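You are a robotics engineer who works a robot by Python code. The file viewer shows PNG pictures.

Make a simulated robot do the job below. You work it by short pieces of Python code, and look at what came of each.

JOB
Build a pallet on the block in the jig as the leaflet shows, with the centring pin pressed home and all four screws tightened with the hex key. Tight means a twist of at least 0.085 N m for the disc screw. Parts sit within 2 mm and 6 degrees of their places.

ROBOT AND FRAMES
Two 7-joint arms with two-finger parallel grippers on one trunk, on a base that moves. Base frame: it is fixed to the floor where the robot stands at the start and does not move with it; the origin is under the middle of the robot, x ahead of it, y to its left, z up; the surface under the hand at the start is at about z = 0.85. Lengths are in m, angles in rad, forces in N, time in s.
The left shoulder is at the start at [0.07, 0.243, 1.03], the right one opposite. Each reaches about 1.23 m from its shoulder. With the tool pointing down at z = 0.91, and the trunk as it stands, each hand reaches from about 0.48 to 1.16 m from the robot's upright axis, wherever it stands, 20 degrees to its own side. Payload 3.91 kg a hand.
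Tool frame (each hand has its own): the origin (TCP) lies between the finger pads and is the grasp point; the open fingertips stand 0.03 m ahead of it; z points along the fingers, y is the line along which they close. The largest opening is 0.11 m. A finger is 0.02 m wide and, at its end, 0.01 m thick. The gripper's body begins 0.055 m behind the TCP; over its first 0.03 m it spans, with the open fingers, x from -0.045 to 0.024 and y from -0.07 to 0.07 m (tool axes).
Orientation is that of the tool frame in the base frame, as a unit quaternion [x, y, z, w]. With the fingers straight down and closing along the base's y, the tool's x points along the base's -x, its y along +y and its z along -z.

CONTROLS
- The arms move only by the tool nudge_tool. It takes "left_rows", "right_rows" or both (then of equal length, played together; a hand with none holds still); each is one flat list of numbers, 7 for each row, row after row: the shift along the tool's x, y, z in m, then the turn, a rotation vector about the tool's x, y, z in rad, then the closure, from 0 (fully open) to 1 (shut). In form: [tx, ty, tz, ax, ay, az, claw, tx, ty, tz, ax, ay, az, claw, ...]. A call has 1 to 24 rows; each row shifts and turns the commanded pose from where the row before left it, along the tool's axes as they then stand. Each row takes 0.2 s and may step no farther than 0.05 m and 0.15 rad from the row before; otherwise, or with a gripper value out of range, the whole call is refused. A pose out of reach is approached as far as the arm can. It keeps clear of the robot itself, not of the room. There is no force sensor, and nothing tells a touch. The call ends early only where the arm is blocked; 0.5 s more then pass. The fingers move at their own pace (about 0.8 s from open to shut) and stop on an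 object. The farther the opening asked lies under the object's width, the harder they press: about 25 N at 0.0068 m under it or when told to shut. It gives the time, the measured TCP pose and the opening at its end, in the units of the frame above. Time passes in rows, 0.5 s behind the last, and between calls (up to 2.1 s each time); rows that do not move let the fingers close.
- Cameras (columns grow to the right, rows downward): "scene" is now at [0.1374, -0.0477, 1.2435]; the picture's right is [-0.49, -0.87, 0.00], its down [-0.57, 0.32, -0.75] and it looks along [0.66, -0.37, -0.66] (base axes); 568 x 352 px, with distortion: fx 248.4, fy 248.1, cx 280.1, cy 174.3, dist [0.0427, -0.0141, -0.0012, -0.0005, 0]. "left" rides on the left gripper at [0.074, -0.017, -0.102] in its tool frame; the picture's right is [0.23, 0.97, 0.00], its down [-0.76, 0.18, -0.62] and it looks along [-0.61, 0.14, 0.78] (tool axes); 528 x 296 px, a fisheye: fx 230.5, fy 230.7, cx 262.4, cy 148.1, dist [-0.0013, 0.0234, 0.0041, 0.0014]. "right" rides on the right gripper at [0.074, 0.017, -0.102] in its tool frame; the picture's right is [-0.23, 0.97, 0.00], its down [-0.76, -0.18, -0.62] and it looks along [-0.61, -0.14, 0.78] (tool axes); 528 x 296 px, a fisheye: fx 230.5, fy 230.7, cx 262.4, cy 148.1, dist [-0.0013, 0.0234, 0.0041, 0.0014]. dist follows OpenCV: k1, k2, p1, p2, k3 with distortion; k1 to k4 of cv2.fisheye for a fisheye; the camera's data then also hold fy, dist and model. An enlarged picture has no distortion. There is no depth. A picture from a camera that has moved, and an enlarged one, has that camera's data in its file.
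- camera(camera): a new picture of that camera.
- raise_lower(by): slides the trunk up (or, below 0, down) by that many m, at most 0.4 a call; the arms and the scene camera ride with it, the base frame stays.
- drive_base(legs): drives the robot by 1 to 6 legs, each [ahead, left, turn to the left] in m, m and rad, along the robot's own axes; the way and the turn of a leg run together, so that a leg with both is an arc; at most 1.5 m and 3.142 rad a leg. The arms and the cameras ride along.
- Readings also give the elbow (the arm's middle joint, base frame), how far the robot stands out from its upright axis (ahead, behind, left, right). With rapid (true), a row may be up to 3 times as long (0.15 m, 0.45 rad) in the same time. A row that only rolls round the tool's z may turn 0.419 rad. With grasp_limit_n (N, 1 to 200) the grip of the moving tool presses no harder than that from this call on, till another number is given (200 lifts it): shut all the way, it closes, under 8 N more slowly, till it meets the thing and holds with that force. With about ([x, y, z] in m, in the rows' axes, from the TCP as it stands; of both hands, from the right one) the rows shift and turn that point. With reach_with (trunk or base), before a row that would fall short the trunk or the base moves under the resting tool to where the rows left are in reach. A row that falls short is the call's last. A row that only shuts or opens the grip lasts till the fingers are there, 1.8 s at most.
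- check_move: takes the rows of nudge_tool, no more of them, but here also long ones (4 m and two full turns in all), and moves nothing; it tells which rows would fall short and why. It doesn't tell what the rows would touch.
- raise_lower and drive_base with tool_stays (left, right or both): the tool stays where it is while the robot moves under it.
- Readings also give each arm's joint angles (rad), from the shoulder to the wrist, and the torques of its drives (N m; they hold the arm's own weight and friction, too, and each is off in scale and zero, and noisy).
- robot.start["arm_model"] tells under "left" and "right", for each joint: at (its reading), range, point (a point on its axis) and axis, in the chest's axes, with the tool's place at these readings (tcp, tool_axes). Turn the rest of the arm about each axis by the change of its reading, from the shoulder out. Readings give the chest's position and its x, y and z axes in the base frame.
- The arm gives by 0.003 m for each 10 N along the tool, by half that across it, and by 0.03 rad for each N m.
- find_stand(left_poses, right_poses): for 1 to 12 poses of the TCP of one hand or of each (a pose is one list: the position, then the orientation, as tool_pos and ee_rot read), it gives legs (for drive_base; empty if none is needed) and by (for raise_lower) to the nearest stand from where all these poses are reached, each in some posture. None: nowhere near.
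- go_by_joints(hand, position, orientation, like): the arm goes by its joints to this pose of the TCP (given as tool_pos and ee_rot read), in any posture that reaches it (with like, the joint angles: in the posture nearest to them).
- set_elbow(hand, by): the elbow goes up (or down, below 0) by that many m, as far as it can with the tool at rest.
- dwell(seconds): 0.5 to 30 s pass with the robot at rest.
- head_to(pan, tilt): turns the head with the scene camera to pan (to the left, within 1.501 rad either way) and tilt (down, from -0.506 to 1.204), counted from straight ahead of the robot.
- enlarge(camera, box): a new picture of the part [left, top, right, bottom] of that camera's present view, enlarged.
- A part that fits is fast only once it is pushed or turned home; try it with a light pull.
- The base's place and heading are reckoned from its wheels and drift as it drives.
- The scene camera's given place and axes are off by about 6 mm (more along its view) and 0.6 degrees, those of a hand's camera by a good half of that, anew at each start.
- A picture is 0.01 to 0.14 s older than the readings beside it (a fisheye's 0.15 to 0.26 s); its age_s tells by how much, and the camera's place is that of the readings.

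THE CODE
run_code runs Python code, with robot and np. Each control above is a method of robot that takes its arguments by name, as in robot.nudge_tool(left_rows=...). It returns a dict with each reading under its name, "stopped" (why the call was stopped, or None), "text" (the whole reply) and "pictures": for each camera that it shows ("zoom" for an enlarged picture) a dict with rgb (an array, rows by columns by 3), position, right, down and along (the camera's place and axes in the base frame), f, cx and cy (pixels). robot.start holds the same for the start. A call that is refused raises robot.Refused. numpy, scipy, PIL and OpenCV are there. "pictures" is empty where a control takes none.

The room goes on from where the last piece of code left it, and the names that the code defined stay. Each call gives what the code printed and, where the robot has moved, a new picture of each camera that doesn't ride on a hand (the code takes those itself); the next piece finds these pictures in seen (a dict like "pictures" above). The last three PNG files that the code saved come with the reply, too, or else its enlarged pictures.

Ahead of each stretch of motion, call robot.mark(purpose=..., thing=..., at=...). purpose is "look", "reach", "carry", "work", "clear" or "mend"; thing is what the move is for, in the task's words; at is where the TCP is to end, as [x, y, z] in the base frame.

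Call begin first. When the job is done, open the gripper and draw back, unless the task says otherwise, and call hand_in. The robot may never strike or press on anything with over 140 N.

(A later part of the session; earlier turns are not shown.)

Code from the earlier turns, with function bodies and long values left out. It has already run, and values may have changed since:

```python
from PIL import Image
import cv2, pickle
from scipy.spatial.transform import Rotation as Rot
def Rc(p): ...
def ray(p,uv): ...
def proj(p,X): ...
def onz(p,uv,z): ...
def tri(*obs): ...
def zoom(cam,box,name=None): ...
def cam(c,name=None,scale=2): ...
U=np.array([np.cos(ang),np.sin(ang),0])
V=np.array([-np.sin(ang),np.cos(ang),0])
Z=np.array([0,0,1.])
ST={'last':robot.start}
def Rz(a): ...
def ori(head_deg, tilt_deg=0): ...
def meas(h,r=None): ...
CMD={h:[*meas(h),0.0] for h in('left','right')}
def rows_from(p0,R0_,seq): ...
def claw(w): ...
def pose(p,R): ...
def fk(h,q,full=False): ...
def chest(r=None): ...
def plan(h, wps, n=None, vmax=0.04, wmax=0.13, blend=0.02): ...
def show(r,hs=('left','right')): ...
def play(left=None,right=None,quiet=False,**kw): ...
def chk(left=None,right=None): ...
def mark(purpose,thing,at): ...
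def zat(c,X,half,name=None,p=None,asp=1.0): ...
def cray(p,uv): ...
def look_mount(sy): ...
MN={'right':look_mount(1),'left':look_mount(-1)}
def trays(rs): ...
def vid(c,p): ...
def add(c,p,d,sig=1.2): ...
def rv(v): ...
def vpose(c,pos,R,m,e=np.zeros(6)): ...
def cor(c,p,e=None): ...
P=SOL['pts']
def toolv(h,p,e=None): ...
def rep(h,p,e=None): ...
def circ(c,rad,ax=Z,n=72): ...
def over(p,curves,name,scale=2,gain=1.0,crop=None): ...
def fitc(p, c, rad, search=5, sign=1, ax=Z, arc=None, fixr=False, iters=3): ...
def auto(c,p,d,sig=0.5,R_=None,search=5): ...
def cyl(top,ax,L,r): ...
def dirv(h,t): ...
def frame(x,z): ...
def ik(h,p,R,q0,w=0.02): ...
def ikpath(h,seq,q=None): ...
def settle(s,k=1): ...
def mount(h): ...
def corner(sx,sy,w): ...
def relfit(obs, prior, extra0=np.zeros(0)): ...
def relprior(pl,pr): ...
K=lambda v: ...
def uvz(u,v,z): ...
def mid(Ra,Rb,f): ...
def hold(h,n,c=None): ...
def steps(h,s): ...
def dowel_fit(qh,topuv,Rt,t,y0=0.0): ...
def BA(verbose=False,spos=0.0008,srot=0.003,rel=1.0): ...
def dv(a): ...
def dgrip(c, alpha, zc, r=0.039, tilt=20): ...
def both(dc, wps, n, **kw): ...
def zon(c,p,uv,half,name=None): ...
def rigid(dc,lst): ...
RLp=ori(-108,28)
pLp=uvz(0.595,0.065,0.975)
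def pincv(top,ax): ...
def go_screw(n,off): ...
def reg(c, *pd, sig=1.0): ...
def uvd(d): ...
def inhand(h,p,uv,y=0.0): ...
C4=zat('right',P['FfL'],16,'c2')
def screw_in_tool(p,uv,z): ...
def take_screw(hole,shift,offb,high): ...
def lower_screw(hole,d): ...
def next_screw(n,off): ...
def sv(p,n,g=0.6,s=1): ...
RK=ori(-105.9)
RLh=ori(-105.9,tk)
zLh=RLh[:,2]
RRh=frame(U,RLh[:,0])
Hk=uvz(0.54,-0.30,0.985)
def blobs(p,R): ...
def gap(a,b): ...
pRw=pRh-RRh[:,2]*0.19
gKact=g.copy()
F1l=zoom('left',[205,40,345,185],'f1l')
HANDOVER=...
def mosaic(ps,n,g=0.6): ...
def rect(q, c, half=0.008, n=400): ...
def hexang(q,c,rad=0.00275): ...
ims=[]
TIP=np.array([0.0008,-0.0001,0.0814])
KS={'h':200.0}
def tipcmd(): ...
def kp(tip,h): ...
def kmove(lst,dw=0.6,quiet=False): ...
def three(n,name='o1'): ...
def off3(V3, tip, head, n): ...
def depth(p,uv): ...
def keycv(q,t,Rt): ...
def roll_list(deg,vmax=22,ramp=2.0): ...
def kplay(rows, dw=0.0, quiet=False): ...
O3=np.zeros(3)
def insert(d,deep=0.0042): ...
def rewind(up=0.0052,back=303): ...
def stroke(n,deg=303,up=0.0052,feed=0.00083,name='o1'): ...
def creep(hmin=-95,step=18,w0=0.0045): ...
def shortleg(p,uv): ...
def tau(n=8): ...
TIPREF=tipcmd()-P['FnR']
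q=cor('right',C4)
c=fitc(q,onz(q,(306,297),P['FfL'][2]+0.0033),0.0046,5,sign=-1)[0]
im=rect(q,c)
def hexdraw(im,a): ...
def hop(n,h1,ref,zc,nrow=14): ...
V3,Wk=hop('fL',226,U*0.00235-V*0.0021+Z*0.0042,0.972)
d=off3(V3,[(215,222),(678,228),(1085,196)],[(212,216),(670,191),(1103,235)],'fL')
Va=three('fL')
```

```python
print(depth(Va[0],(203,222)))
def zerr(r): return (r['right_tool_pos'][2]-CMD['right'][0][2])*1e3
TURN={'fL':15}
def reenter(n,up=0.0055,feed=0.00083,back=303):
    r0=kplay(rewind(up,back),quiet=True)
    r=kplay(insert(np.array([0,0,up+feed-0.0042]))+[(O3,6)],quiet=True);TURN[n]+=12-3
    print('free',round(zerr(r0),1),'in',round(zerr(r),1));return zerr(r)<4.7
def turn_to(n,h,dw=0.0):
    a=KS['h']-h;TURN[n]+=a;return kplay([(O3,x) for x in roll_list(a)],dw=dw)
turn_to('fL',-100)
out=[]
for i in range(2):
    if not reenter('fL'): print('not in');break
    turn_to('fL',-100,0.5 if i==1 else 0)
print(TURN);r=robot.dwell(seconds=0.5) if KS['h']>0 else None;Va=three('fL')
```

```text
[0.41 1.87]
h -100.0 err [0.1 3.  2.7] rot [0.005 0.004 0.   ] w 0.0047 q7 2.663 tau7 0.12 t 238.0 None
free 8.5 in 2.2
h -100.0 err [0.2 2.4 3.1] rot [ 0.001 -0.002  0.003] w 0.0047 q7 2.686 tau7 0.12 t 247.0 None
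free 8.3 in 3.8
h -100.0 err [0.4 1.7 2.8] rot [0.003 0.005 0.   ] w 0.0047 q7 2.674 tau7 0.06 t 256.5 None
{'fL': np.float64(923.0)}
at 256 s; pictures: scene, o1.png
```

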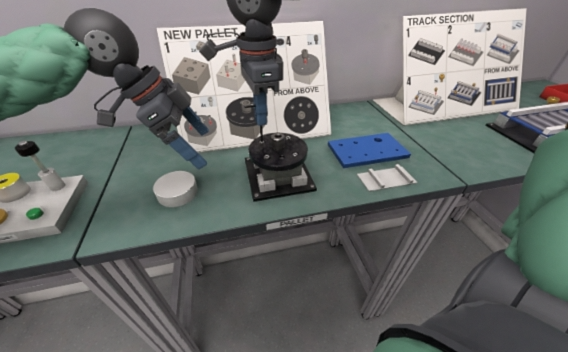

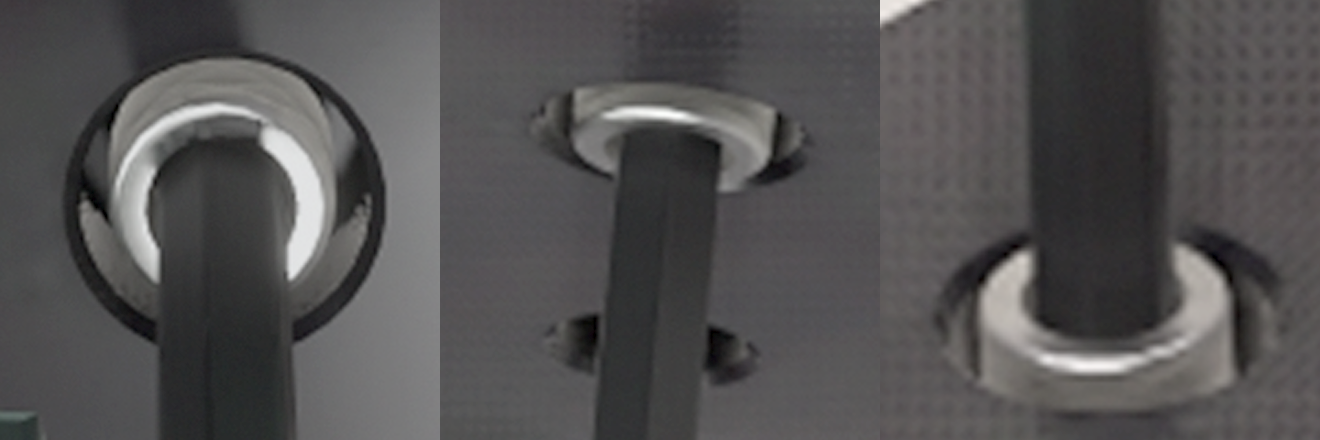

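```python
def reenter(n,up=0.0055,feed=0.00083,back=303):
    kplay(rewind(up,back),quiet=True)
    r=kplay(insert(np.array([0,0,up+feed-0.0042]))+[(O3,6)],quiet=True);TURN[n]+=12-3
    print('in',round(zerr(r),1));return zerr(r)<4.7
def tighten(n,hmin=-118,step=12):
    w0=ST['last']['right_width'];slow=False
    while KS['h']-(5 if slow else step)>=hmin:
        a=5 if slow else step;r=kplay([(O3,a)]);TURN[n]+=a
        if r['stopped']: return False
        if r['right_width']>=0.00495: return True
        if r['right_joint torques'][6]>0.29 or abs(r['right_width']-w0)>0.00005: slow=True
    return False
if reenter('fL'):
    turn_to('fL',-100)
    if reenter('fL'):
        turn_to('fL',KS['h']-(1425-TURN['fL']))
        print(tighten('fL'),TURN)
r=robot.dwell(seconds=0.5);ST['last']=r;Wk=zoom('right',[215,60,315,170],'wk');Va=three('fL')
```

```text
in 1.7
h -100.0 err [-0.8  3.8  3.2] rot [-0.002 -0.001  0.003] w 0.0047 q7 2.684 tau7 0.02 t 265.4 None
in 2.6
h -2.0 err [-0.4  2.9  2. ] rot [ 0.008  0.002 -0.001] w 0.0047 q7 1.018 tau7 0.16 t 273.9 None
h -14.0 err [-0.5  3.6  1.9] rot [-0.002  0.     0.002] w 0.0047 q7 1.227 tau7 0.0 t 274.4 None
h -26.0 err [-0.8  3.4  2. ] rot [-0.001 -0.004  0.002] w 0.0047 q7 1.433 tau7 0.0 t 274.9 None
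h -38.0 err [-0.9  1.8  2.7] rot [0.006 0.004 0.003] w 0.0047 q7 1.648 tau7 0.15 t 275.5 None
h -50.0 err [-1.2  2.4  2.7] rot [-0.001 -0.002  0.002] w 0.0047 q7 1.84 tau7 -0.18 t 276.0 None
h -62.0 err [-0.6  2.7  2.3] rot [-0.003 -0.005  0.004] w 0.0047 q7 2.068 tau7 0.16 t 276.6 None
h -74.0 err [-0.4  2.6  2.3] rot [ 0.002 -0.001  0.007] w 0.0047 q7 2.257 tau7 0.0 t 277.1 None
h -86.0 err [0.1 2.3 2.3] rot [0.004 0.004 0.008] w 0.0047 q7 2.471 tau7 0.23 t 277.6 None
h -98.0 err [-0.2  3.1  2.3] rot [-0.004 -0.001  0.008] w 0.0047 q7 2.665 tau7 0.13 t 278.2 None
h -110.0 err [-0.4  2.9  2.3] rot [-0.001 -0.006  0.006] w 0.0049 q7 2.859 tau7 0.16 t 278.7 None
h -115.0 err [-0.1  3.   2.3] rot [-0.002 -0.004  0.007] w 0.0049 q7 2.934 tau7 0.29 t 279.3 None
False {'fL': np.float64(1538.0)}
at 280 s; pictures: scene, wk.png, o1.png
```

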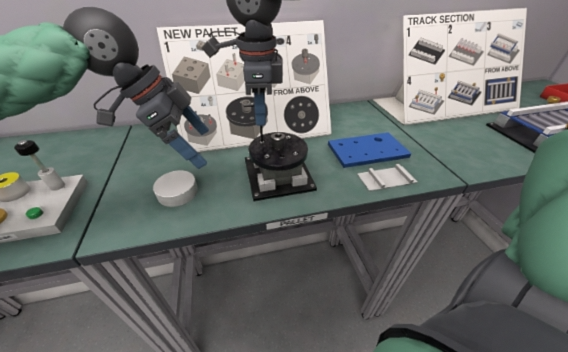

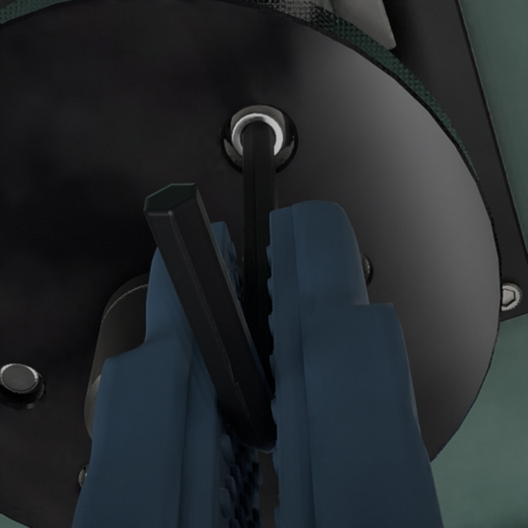

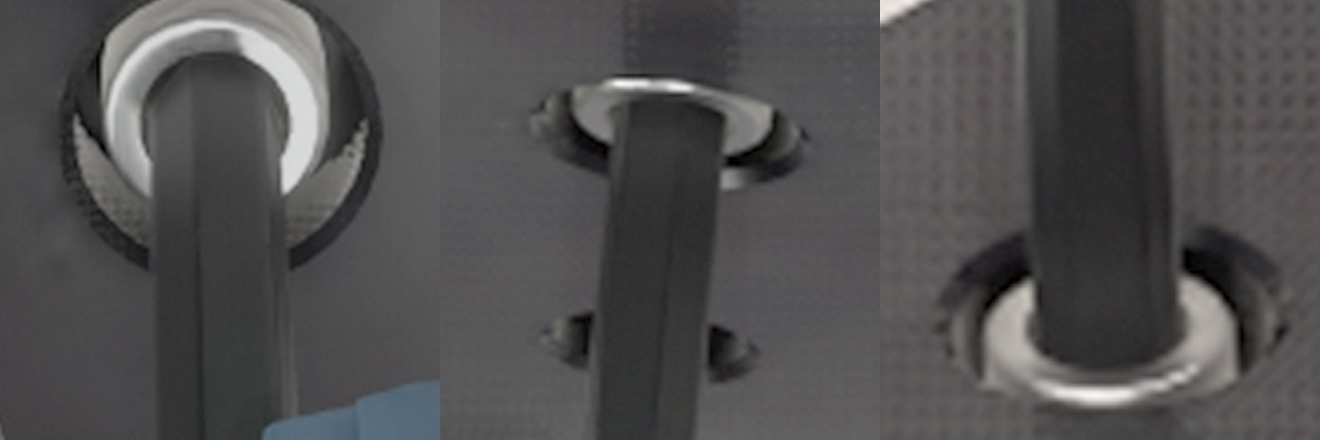

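```python
t=robot.check_move(right_rows=[0,0,0,0,0,float(np.radians(5)),1]*2)['text'];print(t)
if 'every row' in t:
    for i in range(2):
        r=kplay([(O3,5)]);TURN['fL']+=5
        if r['right_width']>=0.0051: break
    tau(5);Wk=zoom('right',[215,60,315,170],'wk')
```

```text
every row is in reach
h -120.0 err [-0.2  3.   2.2] rot [-0.001 -0.005  0.014] w 0.005 q7 3.005 tau7 0.4 t 280.4 None
h -125.0 err [0.  4.4 3.5] rot [-0.003 -0.004  0.009] w 0.0049 q7 3.014 tau7 0.41 t 281.0 None
tau7 [0.32, 0.39, 0.38, 0.17, 0.21] mean 0.294 w 0.0049
at 284 s; pictures: scene, wk.png
```

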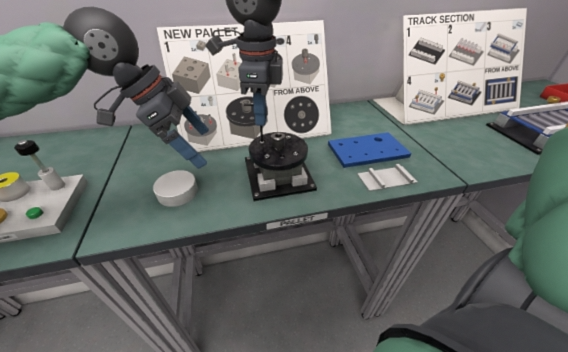

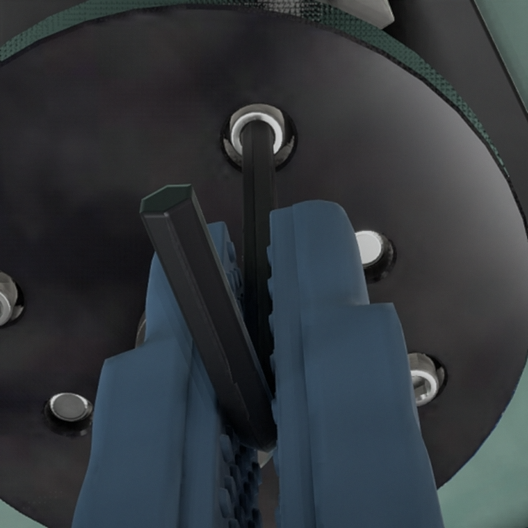

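```python
kplay([(O3,-4),(Z*0.002,-2),(Z*0.0035,0),(O3,0)]+[(O3,-a) for a in roll_list(60.5)],quiet=True)
r=kplay([(-Z*0.001,0),(-Z*0.002,0),(-Z*0.0018,1),(-Z*0.0008,2)])
if zerr(r)<4.5:
    for i in range(5):
        r=kplay([(O3,5)])
        if r['right_width']>=0.0052: break
r=robot.dwell(seconds=0.5);ST['last']=r;print(r['right_width'],r['right_joint torques'][6]);Wk=zoom('right',[215,60,315,170],'wk')
```

```text
h -61.5 err [0.4 2.6 3.2] rot [-0.002  0.001  0.007] w 0.0043 q7 2.063 tau7 -0.06 t 286.8 None
h -66.5 err [0.1 3.6 3.1] rot [ 0.003 -0.002  0.013] w 0.005 q7 2.138 tau7 0.29 t 287.3 None
h -71.5 err [0.3 4.  3.1] rot [ 0.004 -0.005  0.011] w 0.0051 q7 2.22 tau7 0.31 t 287.8 None
h -76.5 err [0.2 3.8 3.1] rot [ 0.007 -0.011  0.018] w 0.0058 q7 2.295 tau7 0.27 t 288.2 None
0.0057 0.36
at 289 s; pictures: scene, wk.png
```

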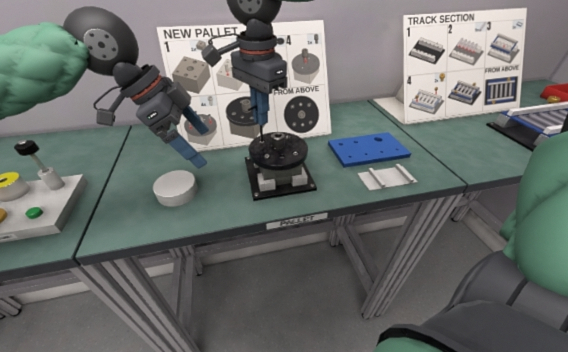

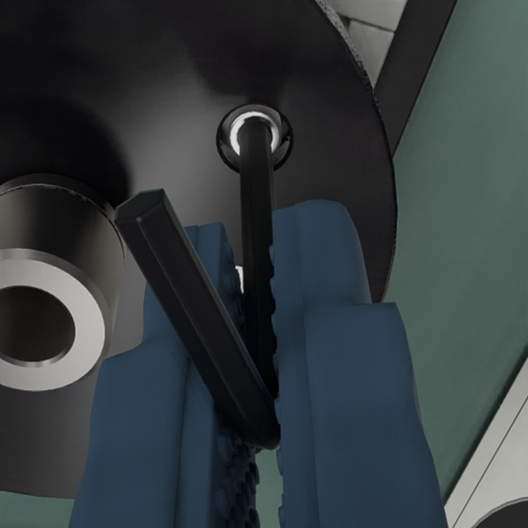

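```python
print(uvd(tipcmd()-P['FfL']))
mark('clear','far left screw',CMD['right'][0]+Z*0.01)
r=kplay([(O3,-7),(Z*0.001,-4),(Z*0.004,0),(Z*0.005,0)])
V3,Wk=hop('nL',226,U*0.0022-V*0.0024+Z*0.0042,0.945,nrow=16)
```

```text
[ 1.95 -2.52 -5.42]
h -65.5 err [-0.7  1.5  2.5] rot [ 0.002  0.003 -0.003] w 0.0048 q7 2.128 tau7 0.12 t 290.0 None
(np.float64(0.006), np.float64(0.391)) pin gap 0.028
err [-1.3  4.   3. ] [-0.002  0.004 -0.002] [-0.853, 2.131, 1.208, 2.342, 2.005, -1.51, -2.695] 0.0048
at 294 s; pictures: scene, wk.png, o1.png
```

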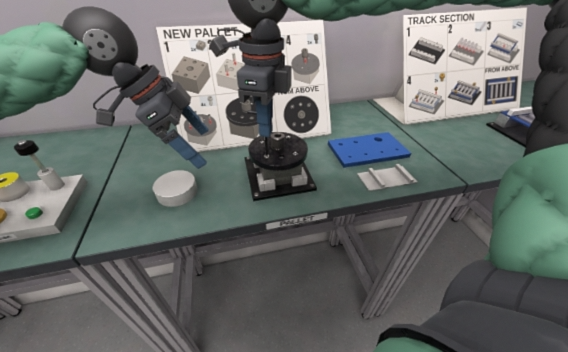

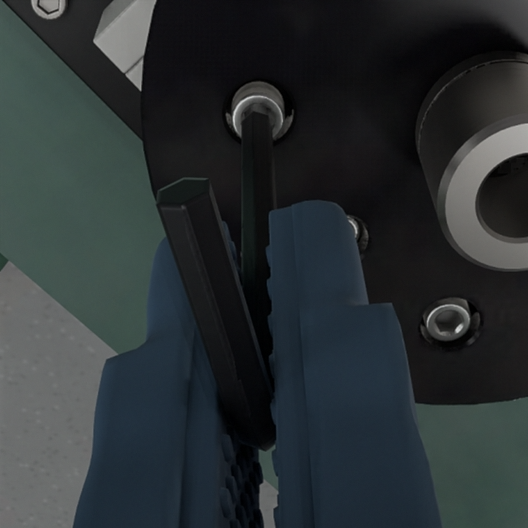

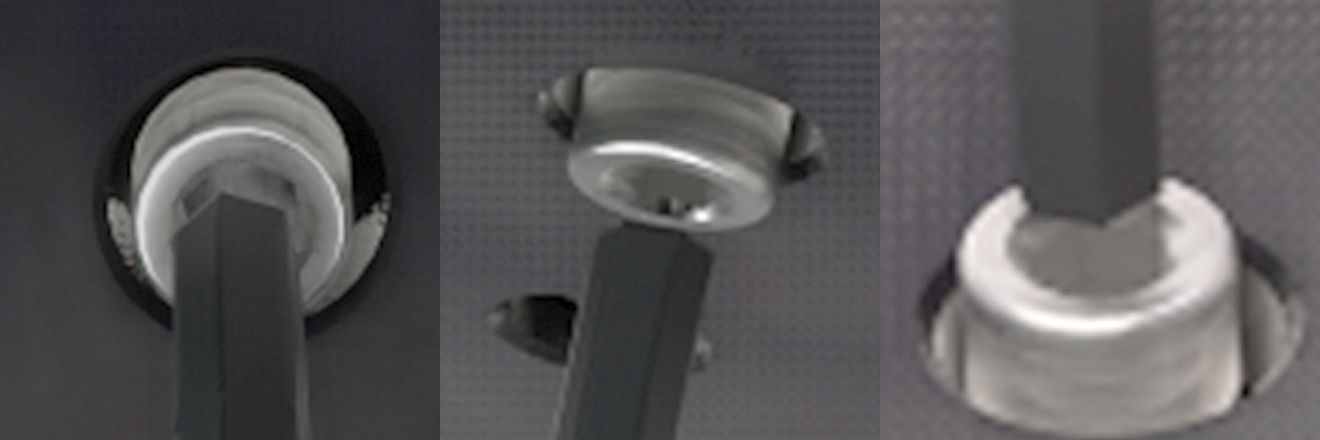

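```python
d=off3(V3,[(235,257),(655,245),(1088,184)],[(242,232),(672,187),(1096,247)],'nL')
mark('work','near left screw',CMD['right'][0]-Z*0.01)
r=kplay(insert(d,0.0042)+[(O3,6),(O3,6)]);TURN['nL']=15
if zerr(r)<4.9:
    turn_to('nL',-85)
    for i in range(2):
        if not reenter('nL'): print('not in');break
        turn_to('nL',-85)
print(TURN);r=robot.dwell(seconds=0.5);ST['last']=r;Va=three('nL')
```

```text
offset uvz [-0.23  0.23  3.03] res [-0.   1.3  0.1 -2.4 -0.3 -1.5]
h 208 err [-0.3  2.2  3. ] rot [0.007 0.004 0.004] w 0.0048 q7 -2.398 tau7 -0.02 t 295.8 None
h -85.0 err [-1.1  2.1  2.9] rot [-0.004 -0.002 -0.007] w 0.0048 q7 2.519 tau7 0.0 t 299.2 None
in 3.8
h -85.0 err [-1.2  2.8  2.4] rot [-0.003 -0.     0.002] w 0.0048 q7 2.524 tau7 0.2 t 308.1 None
in 3.3
h -85.0 err [-0.1  1.6  3.1] rot [0.006 0.003 0.005] w 0.0048 q7 2.498 tau7 0.06 t 317.1 None
{'fL': np.float64(1548.0), 'nL': np.float64(908.0)}
at 318 s; pictures: scene, o1.png
```

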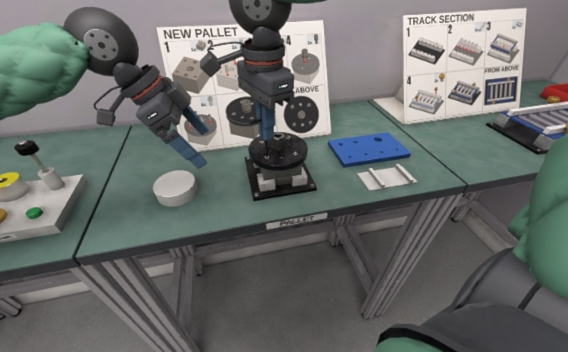

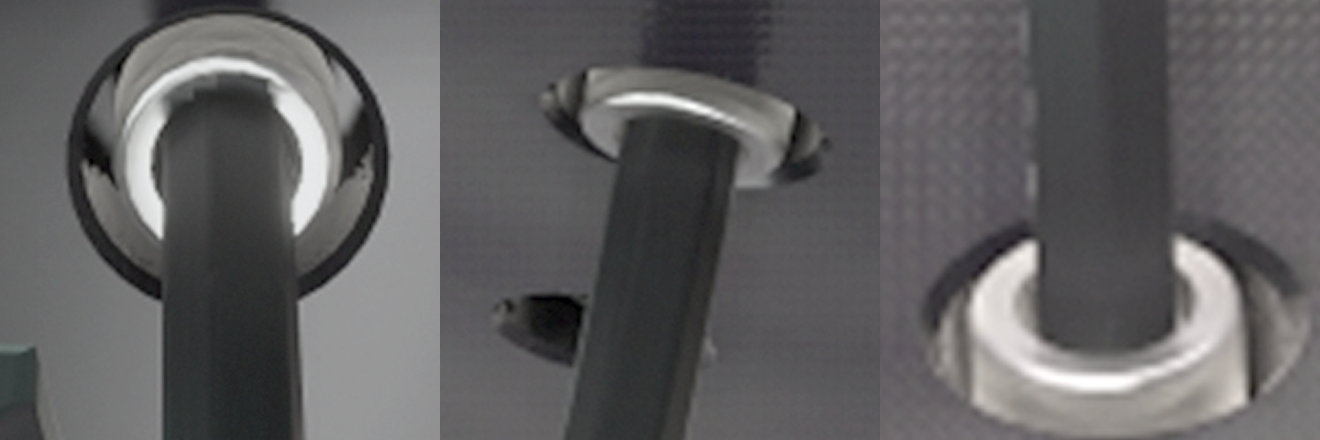

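```python
def finish(n,hend):
    if not reenter(n): return 'not in'
    turn_to(n,hend)
    if not reenter(n): return 'not in'
    turn_to(n,KS['h']-(1465-TURN[n]))
    if ST['last']['right_width']>0.0049: return 'early'
    if not reenter(n,feed=0.0003,back=63): return 'not in'
    w0=ST['last']['right_width'];slow=False
    while KS['h']>-108:
        a=5 if slow else 10;r=kplay([(O3,a)]);TURN[n]+=a
        if r['stopped']: return 'stopped'
        if r['right_width']>=0.00525: return 'tight'
        if abs(r['right_width']-w0)>0.00005: slow=True
    return 'end of range'
print(finish('nL',-85),TURN)
r=robot.dwell(seconds=0.5);ST['last']=r;print(r['right_width'],r['right_joint torques'][6]);Wk=zoom('right',[215,60,315,170],'wk');Va=three('nL')
```

```text
in 4.1
h -85.0 err [-1.9  3.1  2.4] rot [-0.003 -0.003  0.002] w 0.0048 q7 2.512 tau7 0.12 t 326.8 None
in 3.3
h -42.0 err [-1.7  2.9  2.2] rot [-0.004 -0.005  0.001] w 0.0048 q7 1.789 tau7 0.16 t 335.5 None
in 4.5
h -1.0 err [0.9 4.1 2.7] rot [0.002 0.006 0.003] w 0.0048 q7 1.126 tau7 0.05 t 339.6 None
h -11.0 err [0.9 4.1 2.7] rot [0.003 0.008 0.002] w 0.0048 q7 1.295 tau7 0.1 t 340.2 None
h -21.0 err [0.7 4.1 2.7] rot [0.001 0.004 0.009] w 0.0048 q7 1.45 tau7 0.12 t 340.8 None
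h -31.0 err [-0.3  3.   2.8] rot [ 0.003 -0.005  0.003] w 0.0048 q7 1.614 tau7 0.24 t 341.3 None
h -41.0 err [0.3 2.9 2.8] rot [0.004 0.005 0.004] w 0.0048 q7 1.77 tau7 0.26 t 341.9 None
h -51.0 err [-0.5  3.3  2.9] rot [ 0.007 -0.003  0.006] w 0.0049 q7 1.957 tau7 0.18 t 342.6 None
h -56.0 err [-0.2  3.4  2.9] rot [ 0.006 -0.001  0.01 ] w 0.0049 q7 2.037 tau7 0.46 t 343.1 None
h -61.0 err [2.1 3.4 3.2] rot [0.005 0.004 0.007] w 0.005 q7 2.114 tau7 0.34 t 343.7 None
h -66.0 err [0.2 2.6 3.6] rot [ 0.001 -0.006  0.006] w 0.005 q7 2.199 tau7 0.19 t 344.3 None
h -71.0 err [0.3 2.2 3.6] rot [ 0.008 -0.003  0.011] w 0.0045 q7 2.3 tau7 0.26 t 344.9 None
h -76.0 err [0.4 2.9 3.6] rot [ 0.002 -0.004  0.015] w 0.0052 q7 2.377 tau7 0.24 t 345.3 None
h -81.0 err [0.  2.5 3.6] rot [ 0.003 -0.008  0.009] w 0.0058 q7 2.464 tau7 0.31 t 345.9 None
tight {'fL': np.float64(1548.0), 'nL': np.float64(1564.0)}
0.0058 0.36
at 346 s; pictures: scene, wk.png, o1.png
```

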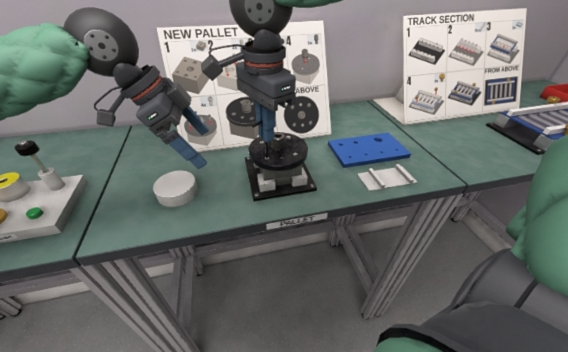

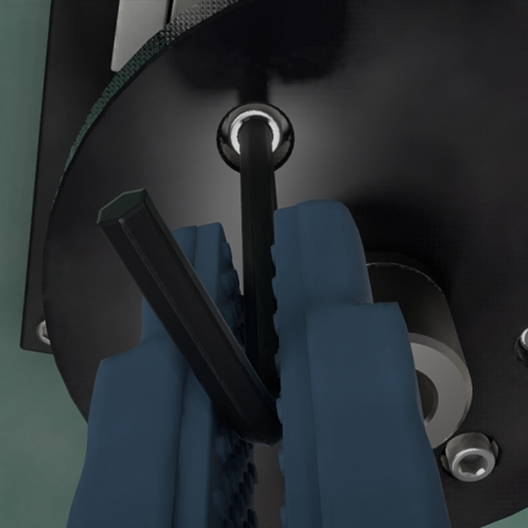

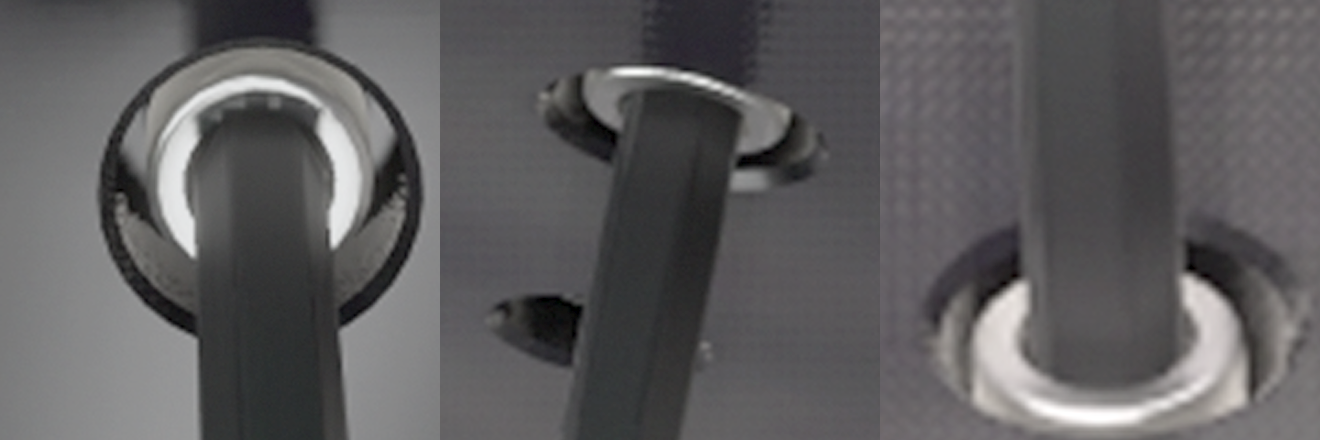

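```python
print(uvd(tipcmd()-P['FnL']))
mark('clear','near left screw',CMD['right'][0]+Z*0.01)
r=kplay([(O3,-9),(Z*0.001,-5),(Z*0.004,0),(Z*0.006,0)])
V3,Wk=hop('fR',226,U*0.0021-V*0.0024+Z*0.0038,0.972,nrow=17)
```

```text
[ 2.43 -2.63 -6.65]
h -67.0 err [-0.7  1.5  2.8] rot [0.004 0.002 0.002] w 0.0046 q7 2.236 tau7 0.03 t 347.6 None
(np.float64(0.01), np.float64(0.365)) pin gap 0.033
err [-0.2  2.9  2. ] [-0.003  0.003  0.003] [-0.84, 2.021, 1.141, 2.25, 1.948, -1.573, -2.885] 0.0046
at 352 s; pictures: scene, wk.png, o1.png
```

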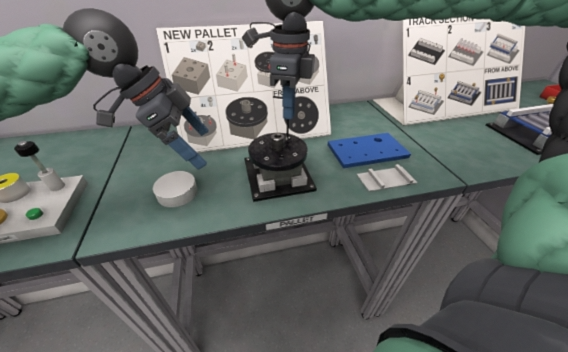

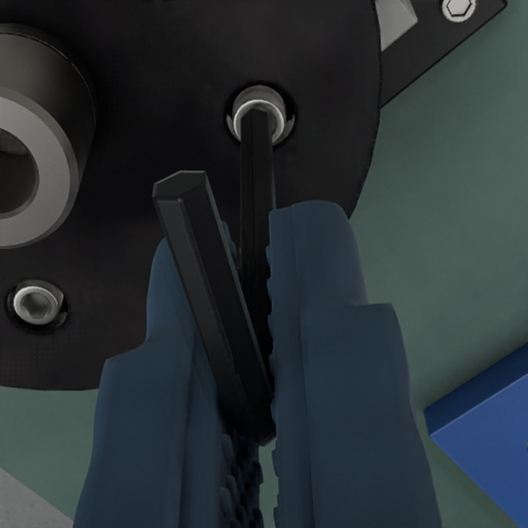

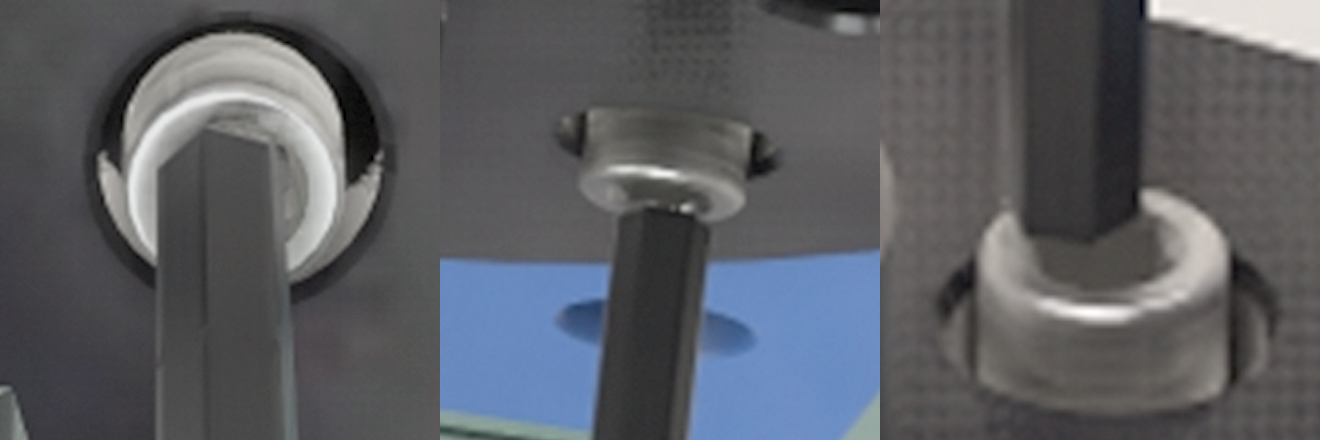

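```python
d=off3(V3,[(219,192),(664,220),(1078,206)],[(233,193),(663,194),(1103,245)],'fR')
mark('work','far right screw',CMD['right'][0]-Z*0.01)
r=kplay(insert(d*[1.1,1.1,1],0.0042)+[(O3,6),(O3,6)]);TURN['fR']=15
if zerr(r)<4.9:
    turn_to('fR',-97)
    for i in range(2):
        if not reenter('fR'): print('not in');break
        turn_to('fR',-97)
print(TURN);r=robot.dwell(seconds=0.5);ST['last']=r;Va=three('fR')
```

```text
offset uvz [0.08 1.03 1.9 ] res [ 0.2 -0.2 -0.4 -0.  -0.  -0. ]
h 208 err [-1.1  2.9  2.2] rot [ 0.002 -0.001  0.004] w 0.0046 q7 -2.578 tau7 0.02 t 353.7 None
h -97.0 err [0.2 2.2 1.6] rot [0.004 0.004 0.003] w 0.0046 q7 2.562 tau7 0.23 t 357.2 None
in 2.9
h -97.0 err [-1.4  3.5  2.7] rot [ 0.008 -0.006 -0.001] w 0.0046 q7 2.592 tau7 0.02 t 366.2 None
in 3.5
h -97.0 err [-0.5  4.2  2. ] rot [ 0.008 -0.006  0.002] w 0.0046 q7 2.595 tau7 0.11 t 375.2 None
{'fL': np.float64(1548.0), 'nL': np.float64(1564.0), 'fR': np.float64(920.0)}
at 376 s; pictures: scene, o1.png
```

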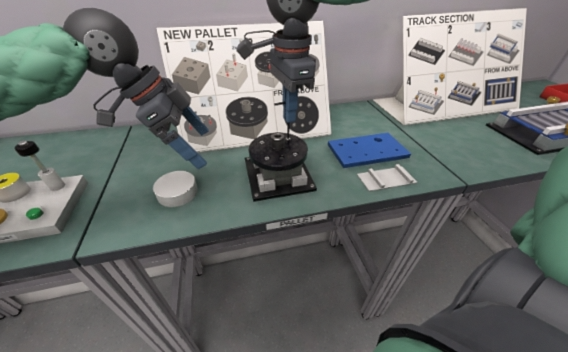

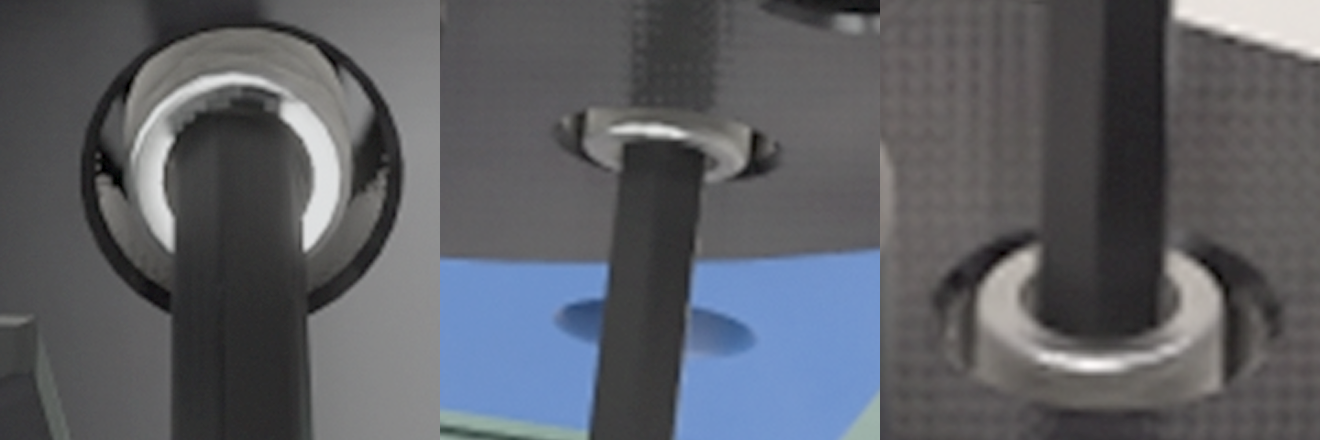

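```python
print(finish('fR',-97),TURN)
r=robot.dwell(seconds=0.5);ST['last']=r;print(r['right_width'],r['right_joint torques'][6]);Wk=zoom('right',[215,60,315,170],'wk');Va=three('fR')
```

```text
in 2.7
h -97.0 err [-0.6  3.8  2.3] rot [0.002 0.004 0.003] w 0.0046 q7 2.602 tau7 0.08 t 384.8 None
in 3.7
h -42.0 err [-0.7  3.4  1.8] rot [-0.004  0.001  0.003] w 0.0046 q7 1.663 tau7 0.08 t 393.7 None
in 3.3
h -1.0 err [-0.1  3.3  3.2] rot [0.004 0.006 0.007] w 0.0046 q7 0.976 tau7 0.14 t 397.6 None
h -11.0 err [-0.3  3.4  3.2] rot [0.002 0.002 0.01 ] w 0.0046 q7 1.145 tau7 0.16 t 398.3 None
h -21.0 err [0.4 3.3 2.3] rot [ 0.006 -0.001  0.011] w 0.0046 q7 1.312 tau7 0.21 t 398.9 None
h -31.0 err [1.  3.4 2.3] rot [0.004 0.005 0.007] w 0.0046 q7 1.473 tau7 0.26 t 399.5 None
h -41.0 err [0.7 3.4 2.3] rot [ 0.006 -0.     0.005] w 0.0046 q7 1.642 tau7 0.2 t 400.1 None
h -51.0 err [0.6 3.8 2.3] rot [0.   0.   0.01] w 0.0047 q7 1.806 tau7 0.16 t 400.6 None
h -56.0 err [0.9 3.2 2.3] rot [0.006 0.003 0.014] w 0.0048 q7 1.878 tau7 0.24 t 401.1 None
h -61.0 err [-0.3  2.6  2.4] rot [ 0.009 -0.001  0.009] w 0.0048 q7 1.963 tau7 0.23 t 401.7 None
h -66.0 err [-0.4  2.9  2.4] rot [ 0.005 -0.003  0.014] w 0.0049 q7 2.042 tau7 0.5 t 402.4 None
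h -71.0 err [0.4 3.3 3.2] rot [ 0.012 -0.001  0.009] w 0.0052 q7 2.122 tau7 0.27 t 403.0 None
h -76.0 err [0.3 3.6 3.2] rot [ 0.009 -0.005  0.009] w 0.0056 q7 2.208 tau7 0.29 t 403.6 None
tight {'fL': np.float64(1548.0), 'nL': np.float64(1564.0), 'fR': np.float64(1559.0)}
0.0056 0.39
at 404 s; pictures: scene, wk.png, o1.png
```

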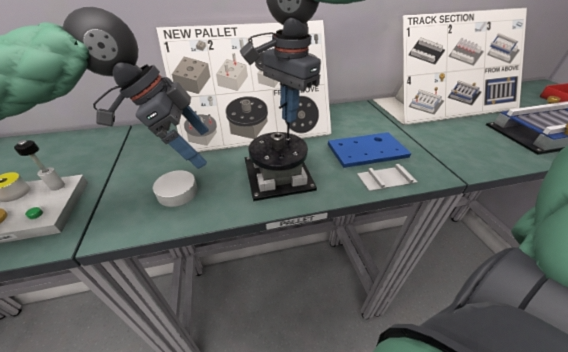

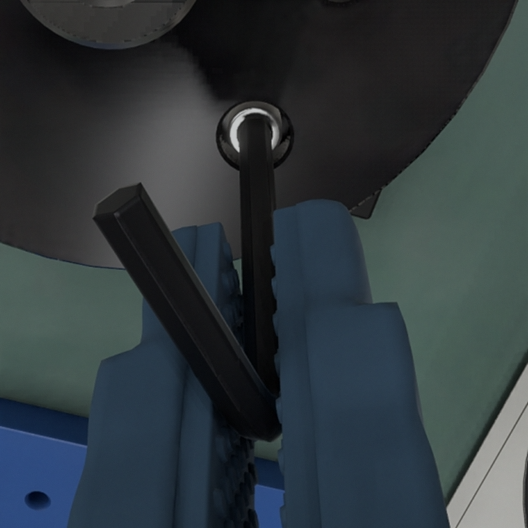

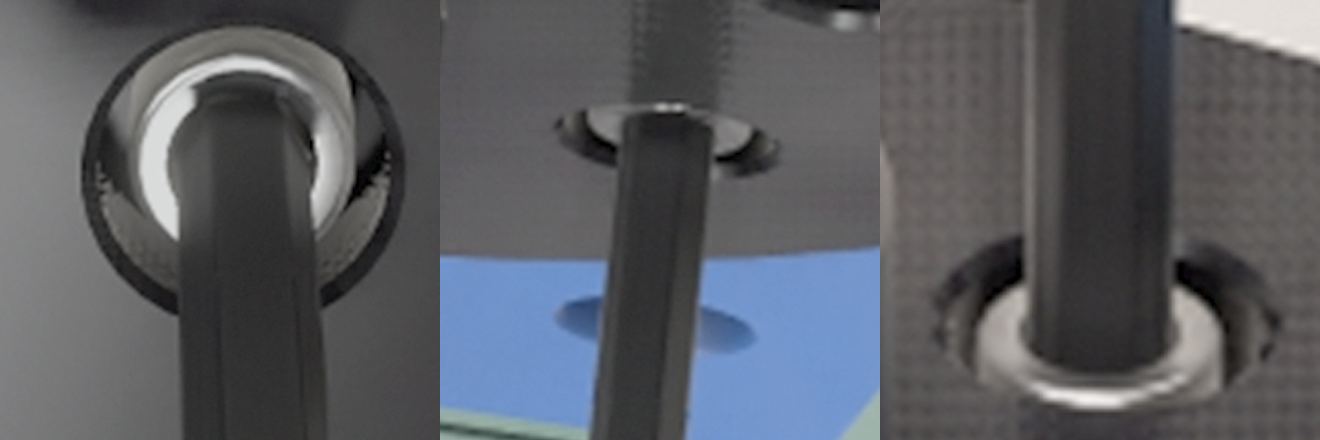

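```python
mark('clear','far right screw',CMD['right'][0]+Z*0.01)
r=kplay([(O3,-9),(Z*0.001,-5),(Z*0.004,0),(Z*0.007,0)])
pRo,pLo=HANDOVER['right'][0],HANDOVER['left'][0];p=CMD['right'][0].copy()
sR=settle(plan('right',[(p+Z*0.025-V*0.02,ori(-35),1),(uvz(0.59,-0.22,1.05),ori(55),1),(uvz(0.56,-0.30,1.04),mid(ori(135),RRh,0.3),1),(pRo,RRh,1)],n=18,wmax=0.26,blend=0.012),4)
sL=hold('left',8)+plan('left',[(pLp+Z*0.04-V*0.04,RLp,claw(0.08)),(uvz(0.56,-0.13,1.055),ori(-107,40),claw(0.03)),(pLo-zLh*0.03,RLh,claw(0.02))],n=14,blend=0.015)
print(steps('left',sL),steps('right',sR),np.round([gap(a,b) for a,b in zip(sL,sR)],3));print('tip',np.round([uvd(p+R@TIP)[1:] for p,R,c in sR[::2]]).tolist())
print('left cam z',np.round([(p+R@MN['left'][0])[2] for p,R,c in sL[8:]],3))
chk(left=sL,right=sR)
```

```text
h -62.0 err [-1.2  3.6  0.9] rot [ 0.001 -0.005  0.004] w 0.0045 q7 1.984 tau7 0.13 t 405.3 None
(np.float64(0.031), np.float64(0.04)) (np.float64(0.019), np.float64(0.272)) [ 0.114  0.127  0.134  0.14   0.151  0.167  0.182  0.2    0.217  0.225  0.206  0.189  0.174  0.156  0.149  0.132  0.109  0.081  0.049  0.019  0.
 -0.006]
tip [[-139.0, 937.0], [-157.0, 958.0], [-180.0, 962.0], [-202.0, 966.0], [-224.0, 968.0], [-246.0, 965.0], [-267.0, 962.0], [-279.0, 958.0], [-277.0, 958.0], [-277.0, 959.0], [-277.0, 959.0]]
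left cam z [1.035 1.048 1.068 1.073 1.076 1.079 1.082 1.084 1.079 1.069 1.059 1.049 1.043 1.041]
every row is in reach
at 405 s; pictures: scene
```

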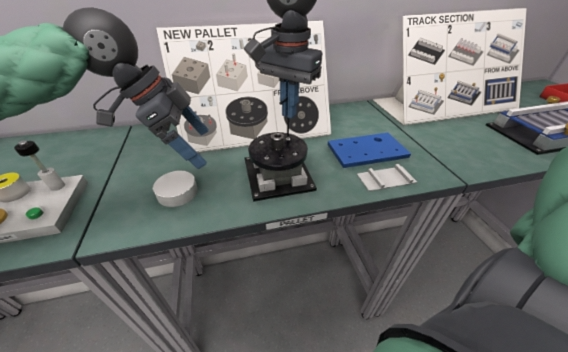

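```python
mark('carry','hex key',pRo)
r=play(left=sL,right=sR,rapid=True);r=robot.dwell(seconds=0.8);ST['last']=r
F4=zoom('right',[195,20,335,160],'f1');F4l=zoom('left',[195,30,345,185],'f1l');F4s=zat('scene',Hk-RRh[:,2]*0.02,32,'f1s',asp=1.6)
```

```text
left pos [ 0.4475 -0.4001  1.0216] err mm [-1.7  0.8  0.1] rot err [ 0.0069  0.0036 -0.0007] w 0.0199 
   q [1.604, -0.002, -1.342, 1.904, 1.618, -0.995, 0.082] tau [41.53, -0.55, 11.04, -2.16, -0.24, 1.23, -0.11]
right pos [ 0.4298 -0.4686  1.0176] err mm [0.7 1.3 1.5] rot err [0.002  0.0012 0.0067] w 0.0045 
   q [-0.368, 1.171, 0.953, 2.313, 2.173, -1.604, -2.175] tau [9.15, 36.03, 14.2, 0.5, 0.57, 0.83, -0.01]
t 410.2 stopped None chest [0.0057, -0.007, 1.0305]
at 411 s; pictures: scene, f1.png, f1l.png, f1s.png
```

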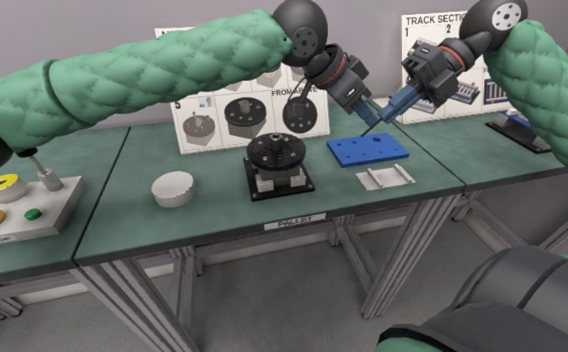

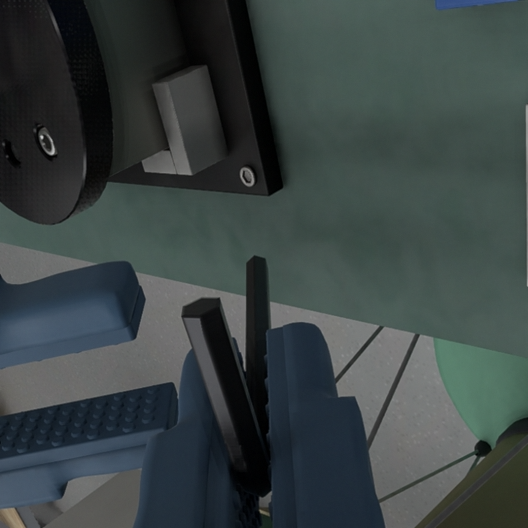

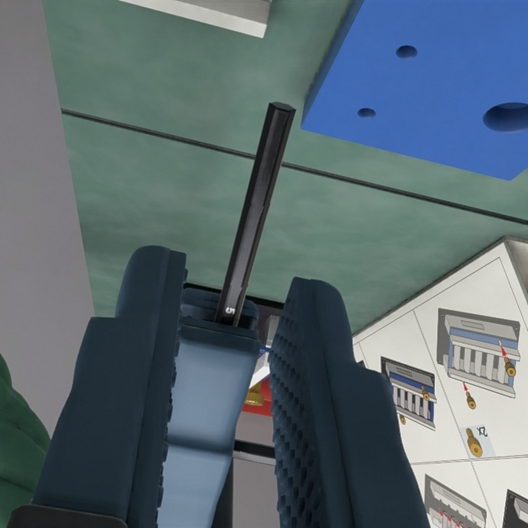

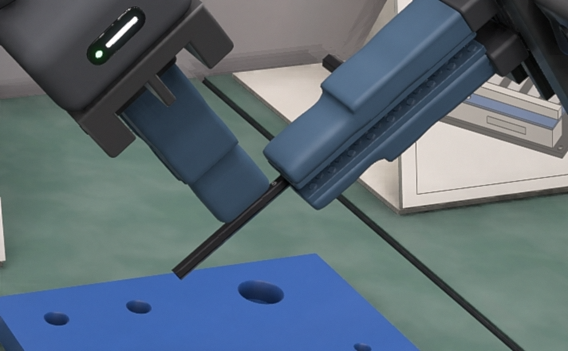

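```python
res=[]
for uv,z in(((282,106),0.0535),((230,311),0.051)):
    o,d=inhand('left',F4l,uv);res.append(o+d*(z-o[2])/d[2]);print(res[-1])
o,d=inhand('left',F1l,(256,121));print('before',o+d*(0.0235-o[2])/d[2])
ey=np.mean([a[1] for a in res]);assert abs(ey)<0.003
g0=CMD['left'][0].copy();g=pLo+RLh@np.array([0,ey,0]);c1=claw(0.016)
mark('reach','hex key',g)
r=play(left=[(g0+(g-g0)*f,RLh,c1) for f in(0.2,0.55,0.87,1,1)]+[(g,RLh,1.0)],grasp_limit_n=15)
r=robot.dwell(seconds=0.5);ST['last']=r;show(r)
F5l=zoom('left',[205,40,345,185],'f1l');F5s=zat('scene',Hk-RRh[:,2]*0.02,32,'f1s',asp=1.6)
```

```text
[0.0348 0.0028 0.0535]
[-0.0124  0.0027  0.051 ]
before [ 0.0347 -0.0001  0.0235]
left pos [ 0.4465 -0.4215  1.0005] err mm [0.5 0.6 0.2] rot err [ 0.008   0.0021 -0.0002] w 0.005 
   q [1.587, -0.037, -1.37, 1.876, 1.581, -0.977, 0.086] tau [41.28, 0.9, 11.84, -2.35, -0.13, 0.92, -0.17]
t 413.3 stopped None chest [0.0057, -0.0072, 1.0305]
left pos [ 0.4465 -0.4215  1.0005] err mm [0.5 0.6 0.2] rot err [ 0.008   0.0021 -0.0002] w 0.005 
   q [1.587, -0.037, -1.37, 1.876, 1.581, -0.977, 0.086] tau [41.48, 0.0, 13.05, -2.4, -0.46, 0.98, -0.11]
right pos [ 0.4301 -0.4687  1.0177] err mm [1.  1.2 1.6] rot err [0.0021 0.0019 0.0048] w 0.0045 
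   q [-0.368, 1.171, 0.953, 2.313, 2.173, -1.602, -2.175] tau [8.08, 37.03, 13.9, 0.25, 0.52, 0.47, 0.14]
t 413.8 stopped None chest [0.0057, -0.0072, 1.0305]
at 414 s; pictures: scene, f1l.png, f1s.png
```

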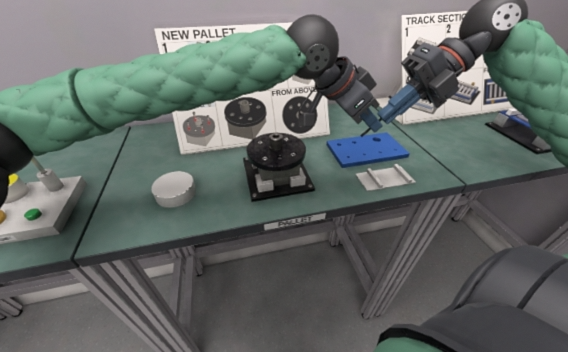

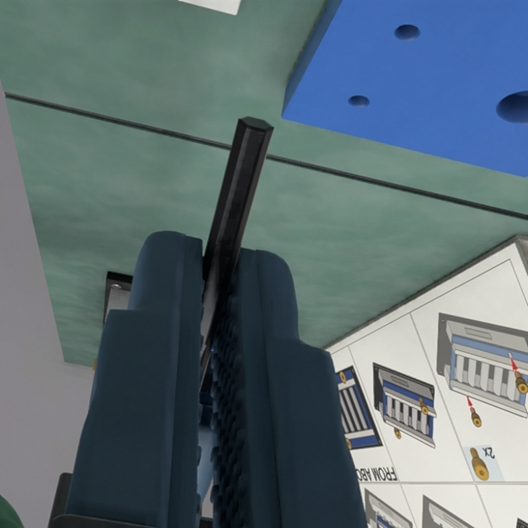

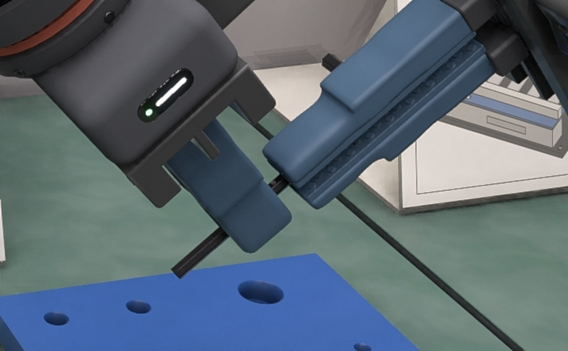

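```python
mark('clear','hex key',pRw)
r=play(right=hold('right',1,claw(0.022)),quiet=True)
g=CMD['right'][0].copy()
sR=settle(plan('right',[(g-RRh[:,2]*0.06,RRh,claw(0.022)),(pRw,RRh,0)],n=9),10)
gl=CMD['left'][0].copy()
sL=hold('left',6)+plan('left',[(gl-Z*0.02-U*0.005,mid(RLh,RK,0.3),1),(gKact+Z*0.045,RK,1),(gKact+Z*0.008,RK,1)],n=13,blend=0.012)
print(steps('left',sL),steps('right',sR),np.round([gap(a,b) for a,b in zip(sL,sR)],3))
t=robot.check_move(left_rows=rows_from(*CMD['left'][:2],sL),right_rows=rows_from(*CMD['right'][:2],sR))['text'];print(t)
if 'every row' in t:
    mark('carry','hex key',gKact)
    r=play(left=sL,right=sR);r=robot.dwell(seconds=0.7);ST['last']=r;print(r['right_elbow'])
    E4=zoom('left',[205,40,335,170],'e3');E4s=zoom('scene',[350,150,425,201],'e3s')
```

```text
(np.float64(0.019), np.float64(0.085)) (np.float64(0.03), np.float64(0.0)) [-0.017  0.001  0.031  0.061  0.091  0.121  0.152  0.165  0.166  0.161  0.149  0.137  0.121  0.098  0.075  0.054  0.049  0.054  0.056]
every row is in reach
left pos [ 0.3932 -0.4597  0.8962] err mm [-0.2  0.8 -0. ] rot err [ 0.0076  0.0032 -0.0007] w 0.005 
   q [1.81, -0.36, -1.593, 1.635, 1.785, -1.454, 0.131] tau [35.55, 8.44, 11.31, -4.08, -0.09, 0.43, 0.31]
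right pos [ 0.39   -0.6014  1.1595] err mm [0.2 1.3 1.6] rot err [-0.0002  0.0041  0.0057] w 0.1101 
   q [-0.265, 1.271, 1.169, 2.021, 2.367, -1.92, -2.154] tau [9.82, 42.75, 12.53, 1.03, 0.5, 0.77, 0.02]
t 418.5 stopped None chest [0.0056, -0.0082, 1.0279]
[0.0533, -0.7699, 0.9022]
at 419 s; pictures: scene, e3.png, e3s.png
```

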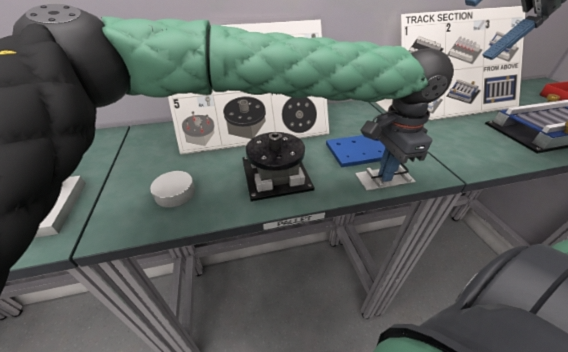

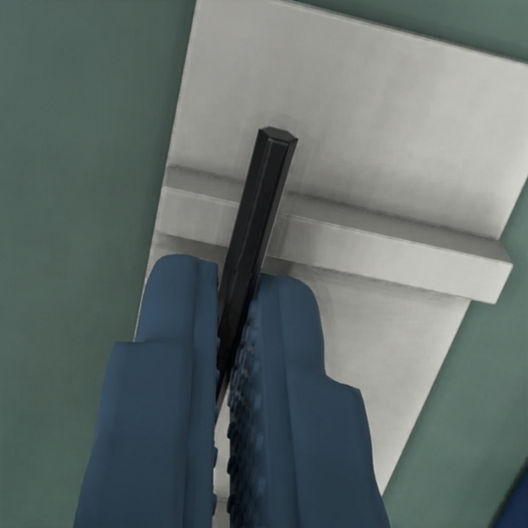

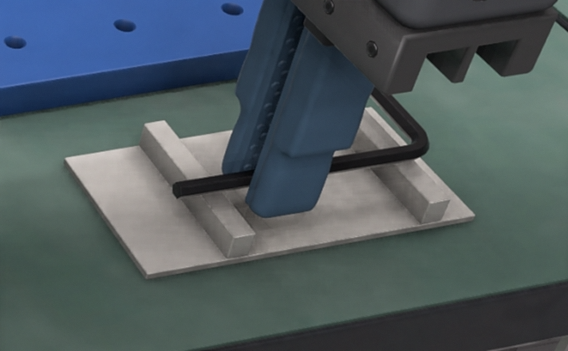

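```python
g=CMD['left'][0]-Z*0.0074;c1=claw(0.018)
r=play(left=[(g+Z*0.0045,RK,1),(g+Z*0.0015,RK,1),(g,RK,1),(g,RK,1),(g,RK,c1)])
E5s=zoom('scene',[350,150,425,201],'e3s')
pend=uvz(0.56,0.07,1.06);Rend=ori(-106,15)
mark('clear','hex key',pend)
s=plan('left',[(g+Z*0.03,RK,c1),(g+Z*0.11+V*0.05,RK,claw(0.05)),(uvz(0.53,-0.15,1.05),RK,0),(pend,Rend,0)],blend=0.01,vmax=0.036)
print(steps('left',s),min(gap(a,CMD['right']) for a in s))
r=play(left=s);r=robot.dwell(seconds=0.8);ST['last']=r
N1=zoom('scene',[238,122,318,200],'n1');N2=zoom('scene',[320,125,425,201],'n2');N3=zat('left',P['FC'],45,'n3')
```

```text
left pos [ 0.3913 -0.4577  0.8899] err mm [-2.1  2.8  1.1] rot err [0.0076 0.0032 0.0009] w 0.0177 
   q [1.801, -0.358, -1.602, 1.639, 1.778, -1.447, 0.134] tau [36.69, 7.21, 10.43, -3.79, -0.08, 0.31, -0.12]
t 420.8 stopped None chest [0.0055, -0.0082, 1.0279]
(np.float64(0.03), np.float64(0.035)) 0.0504083353444443
left pos [ 0.5562 -0.0848  1.0634] err mm [-1.6  1.3  3.4] rot err [ 0.0056  0.0011 -0.    ] w 0.1102 
   q [1.759, 0.464, -1.314, 2.044, 1.934, -1.538, -0.209] tau [41.5, -1.24, 8.51, -5.7, 0.16, -0.07, -0.15]
t 425.0 stopped None chest [0.0074, -0.0053, 1.028]
at 426 s; pictures: scene, n1.png, n2.png, n3.png
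```

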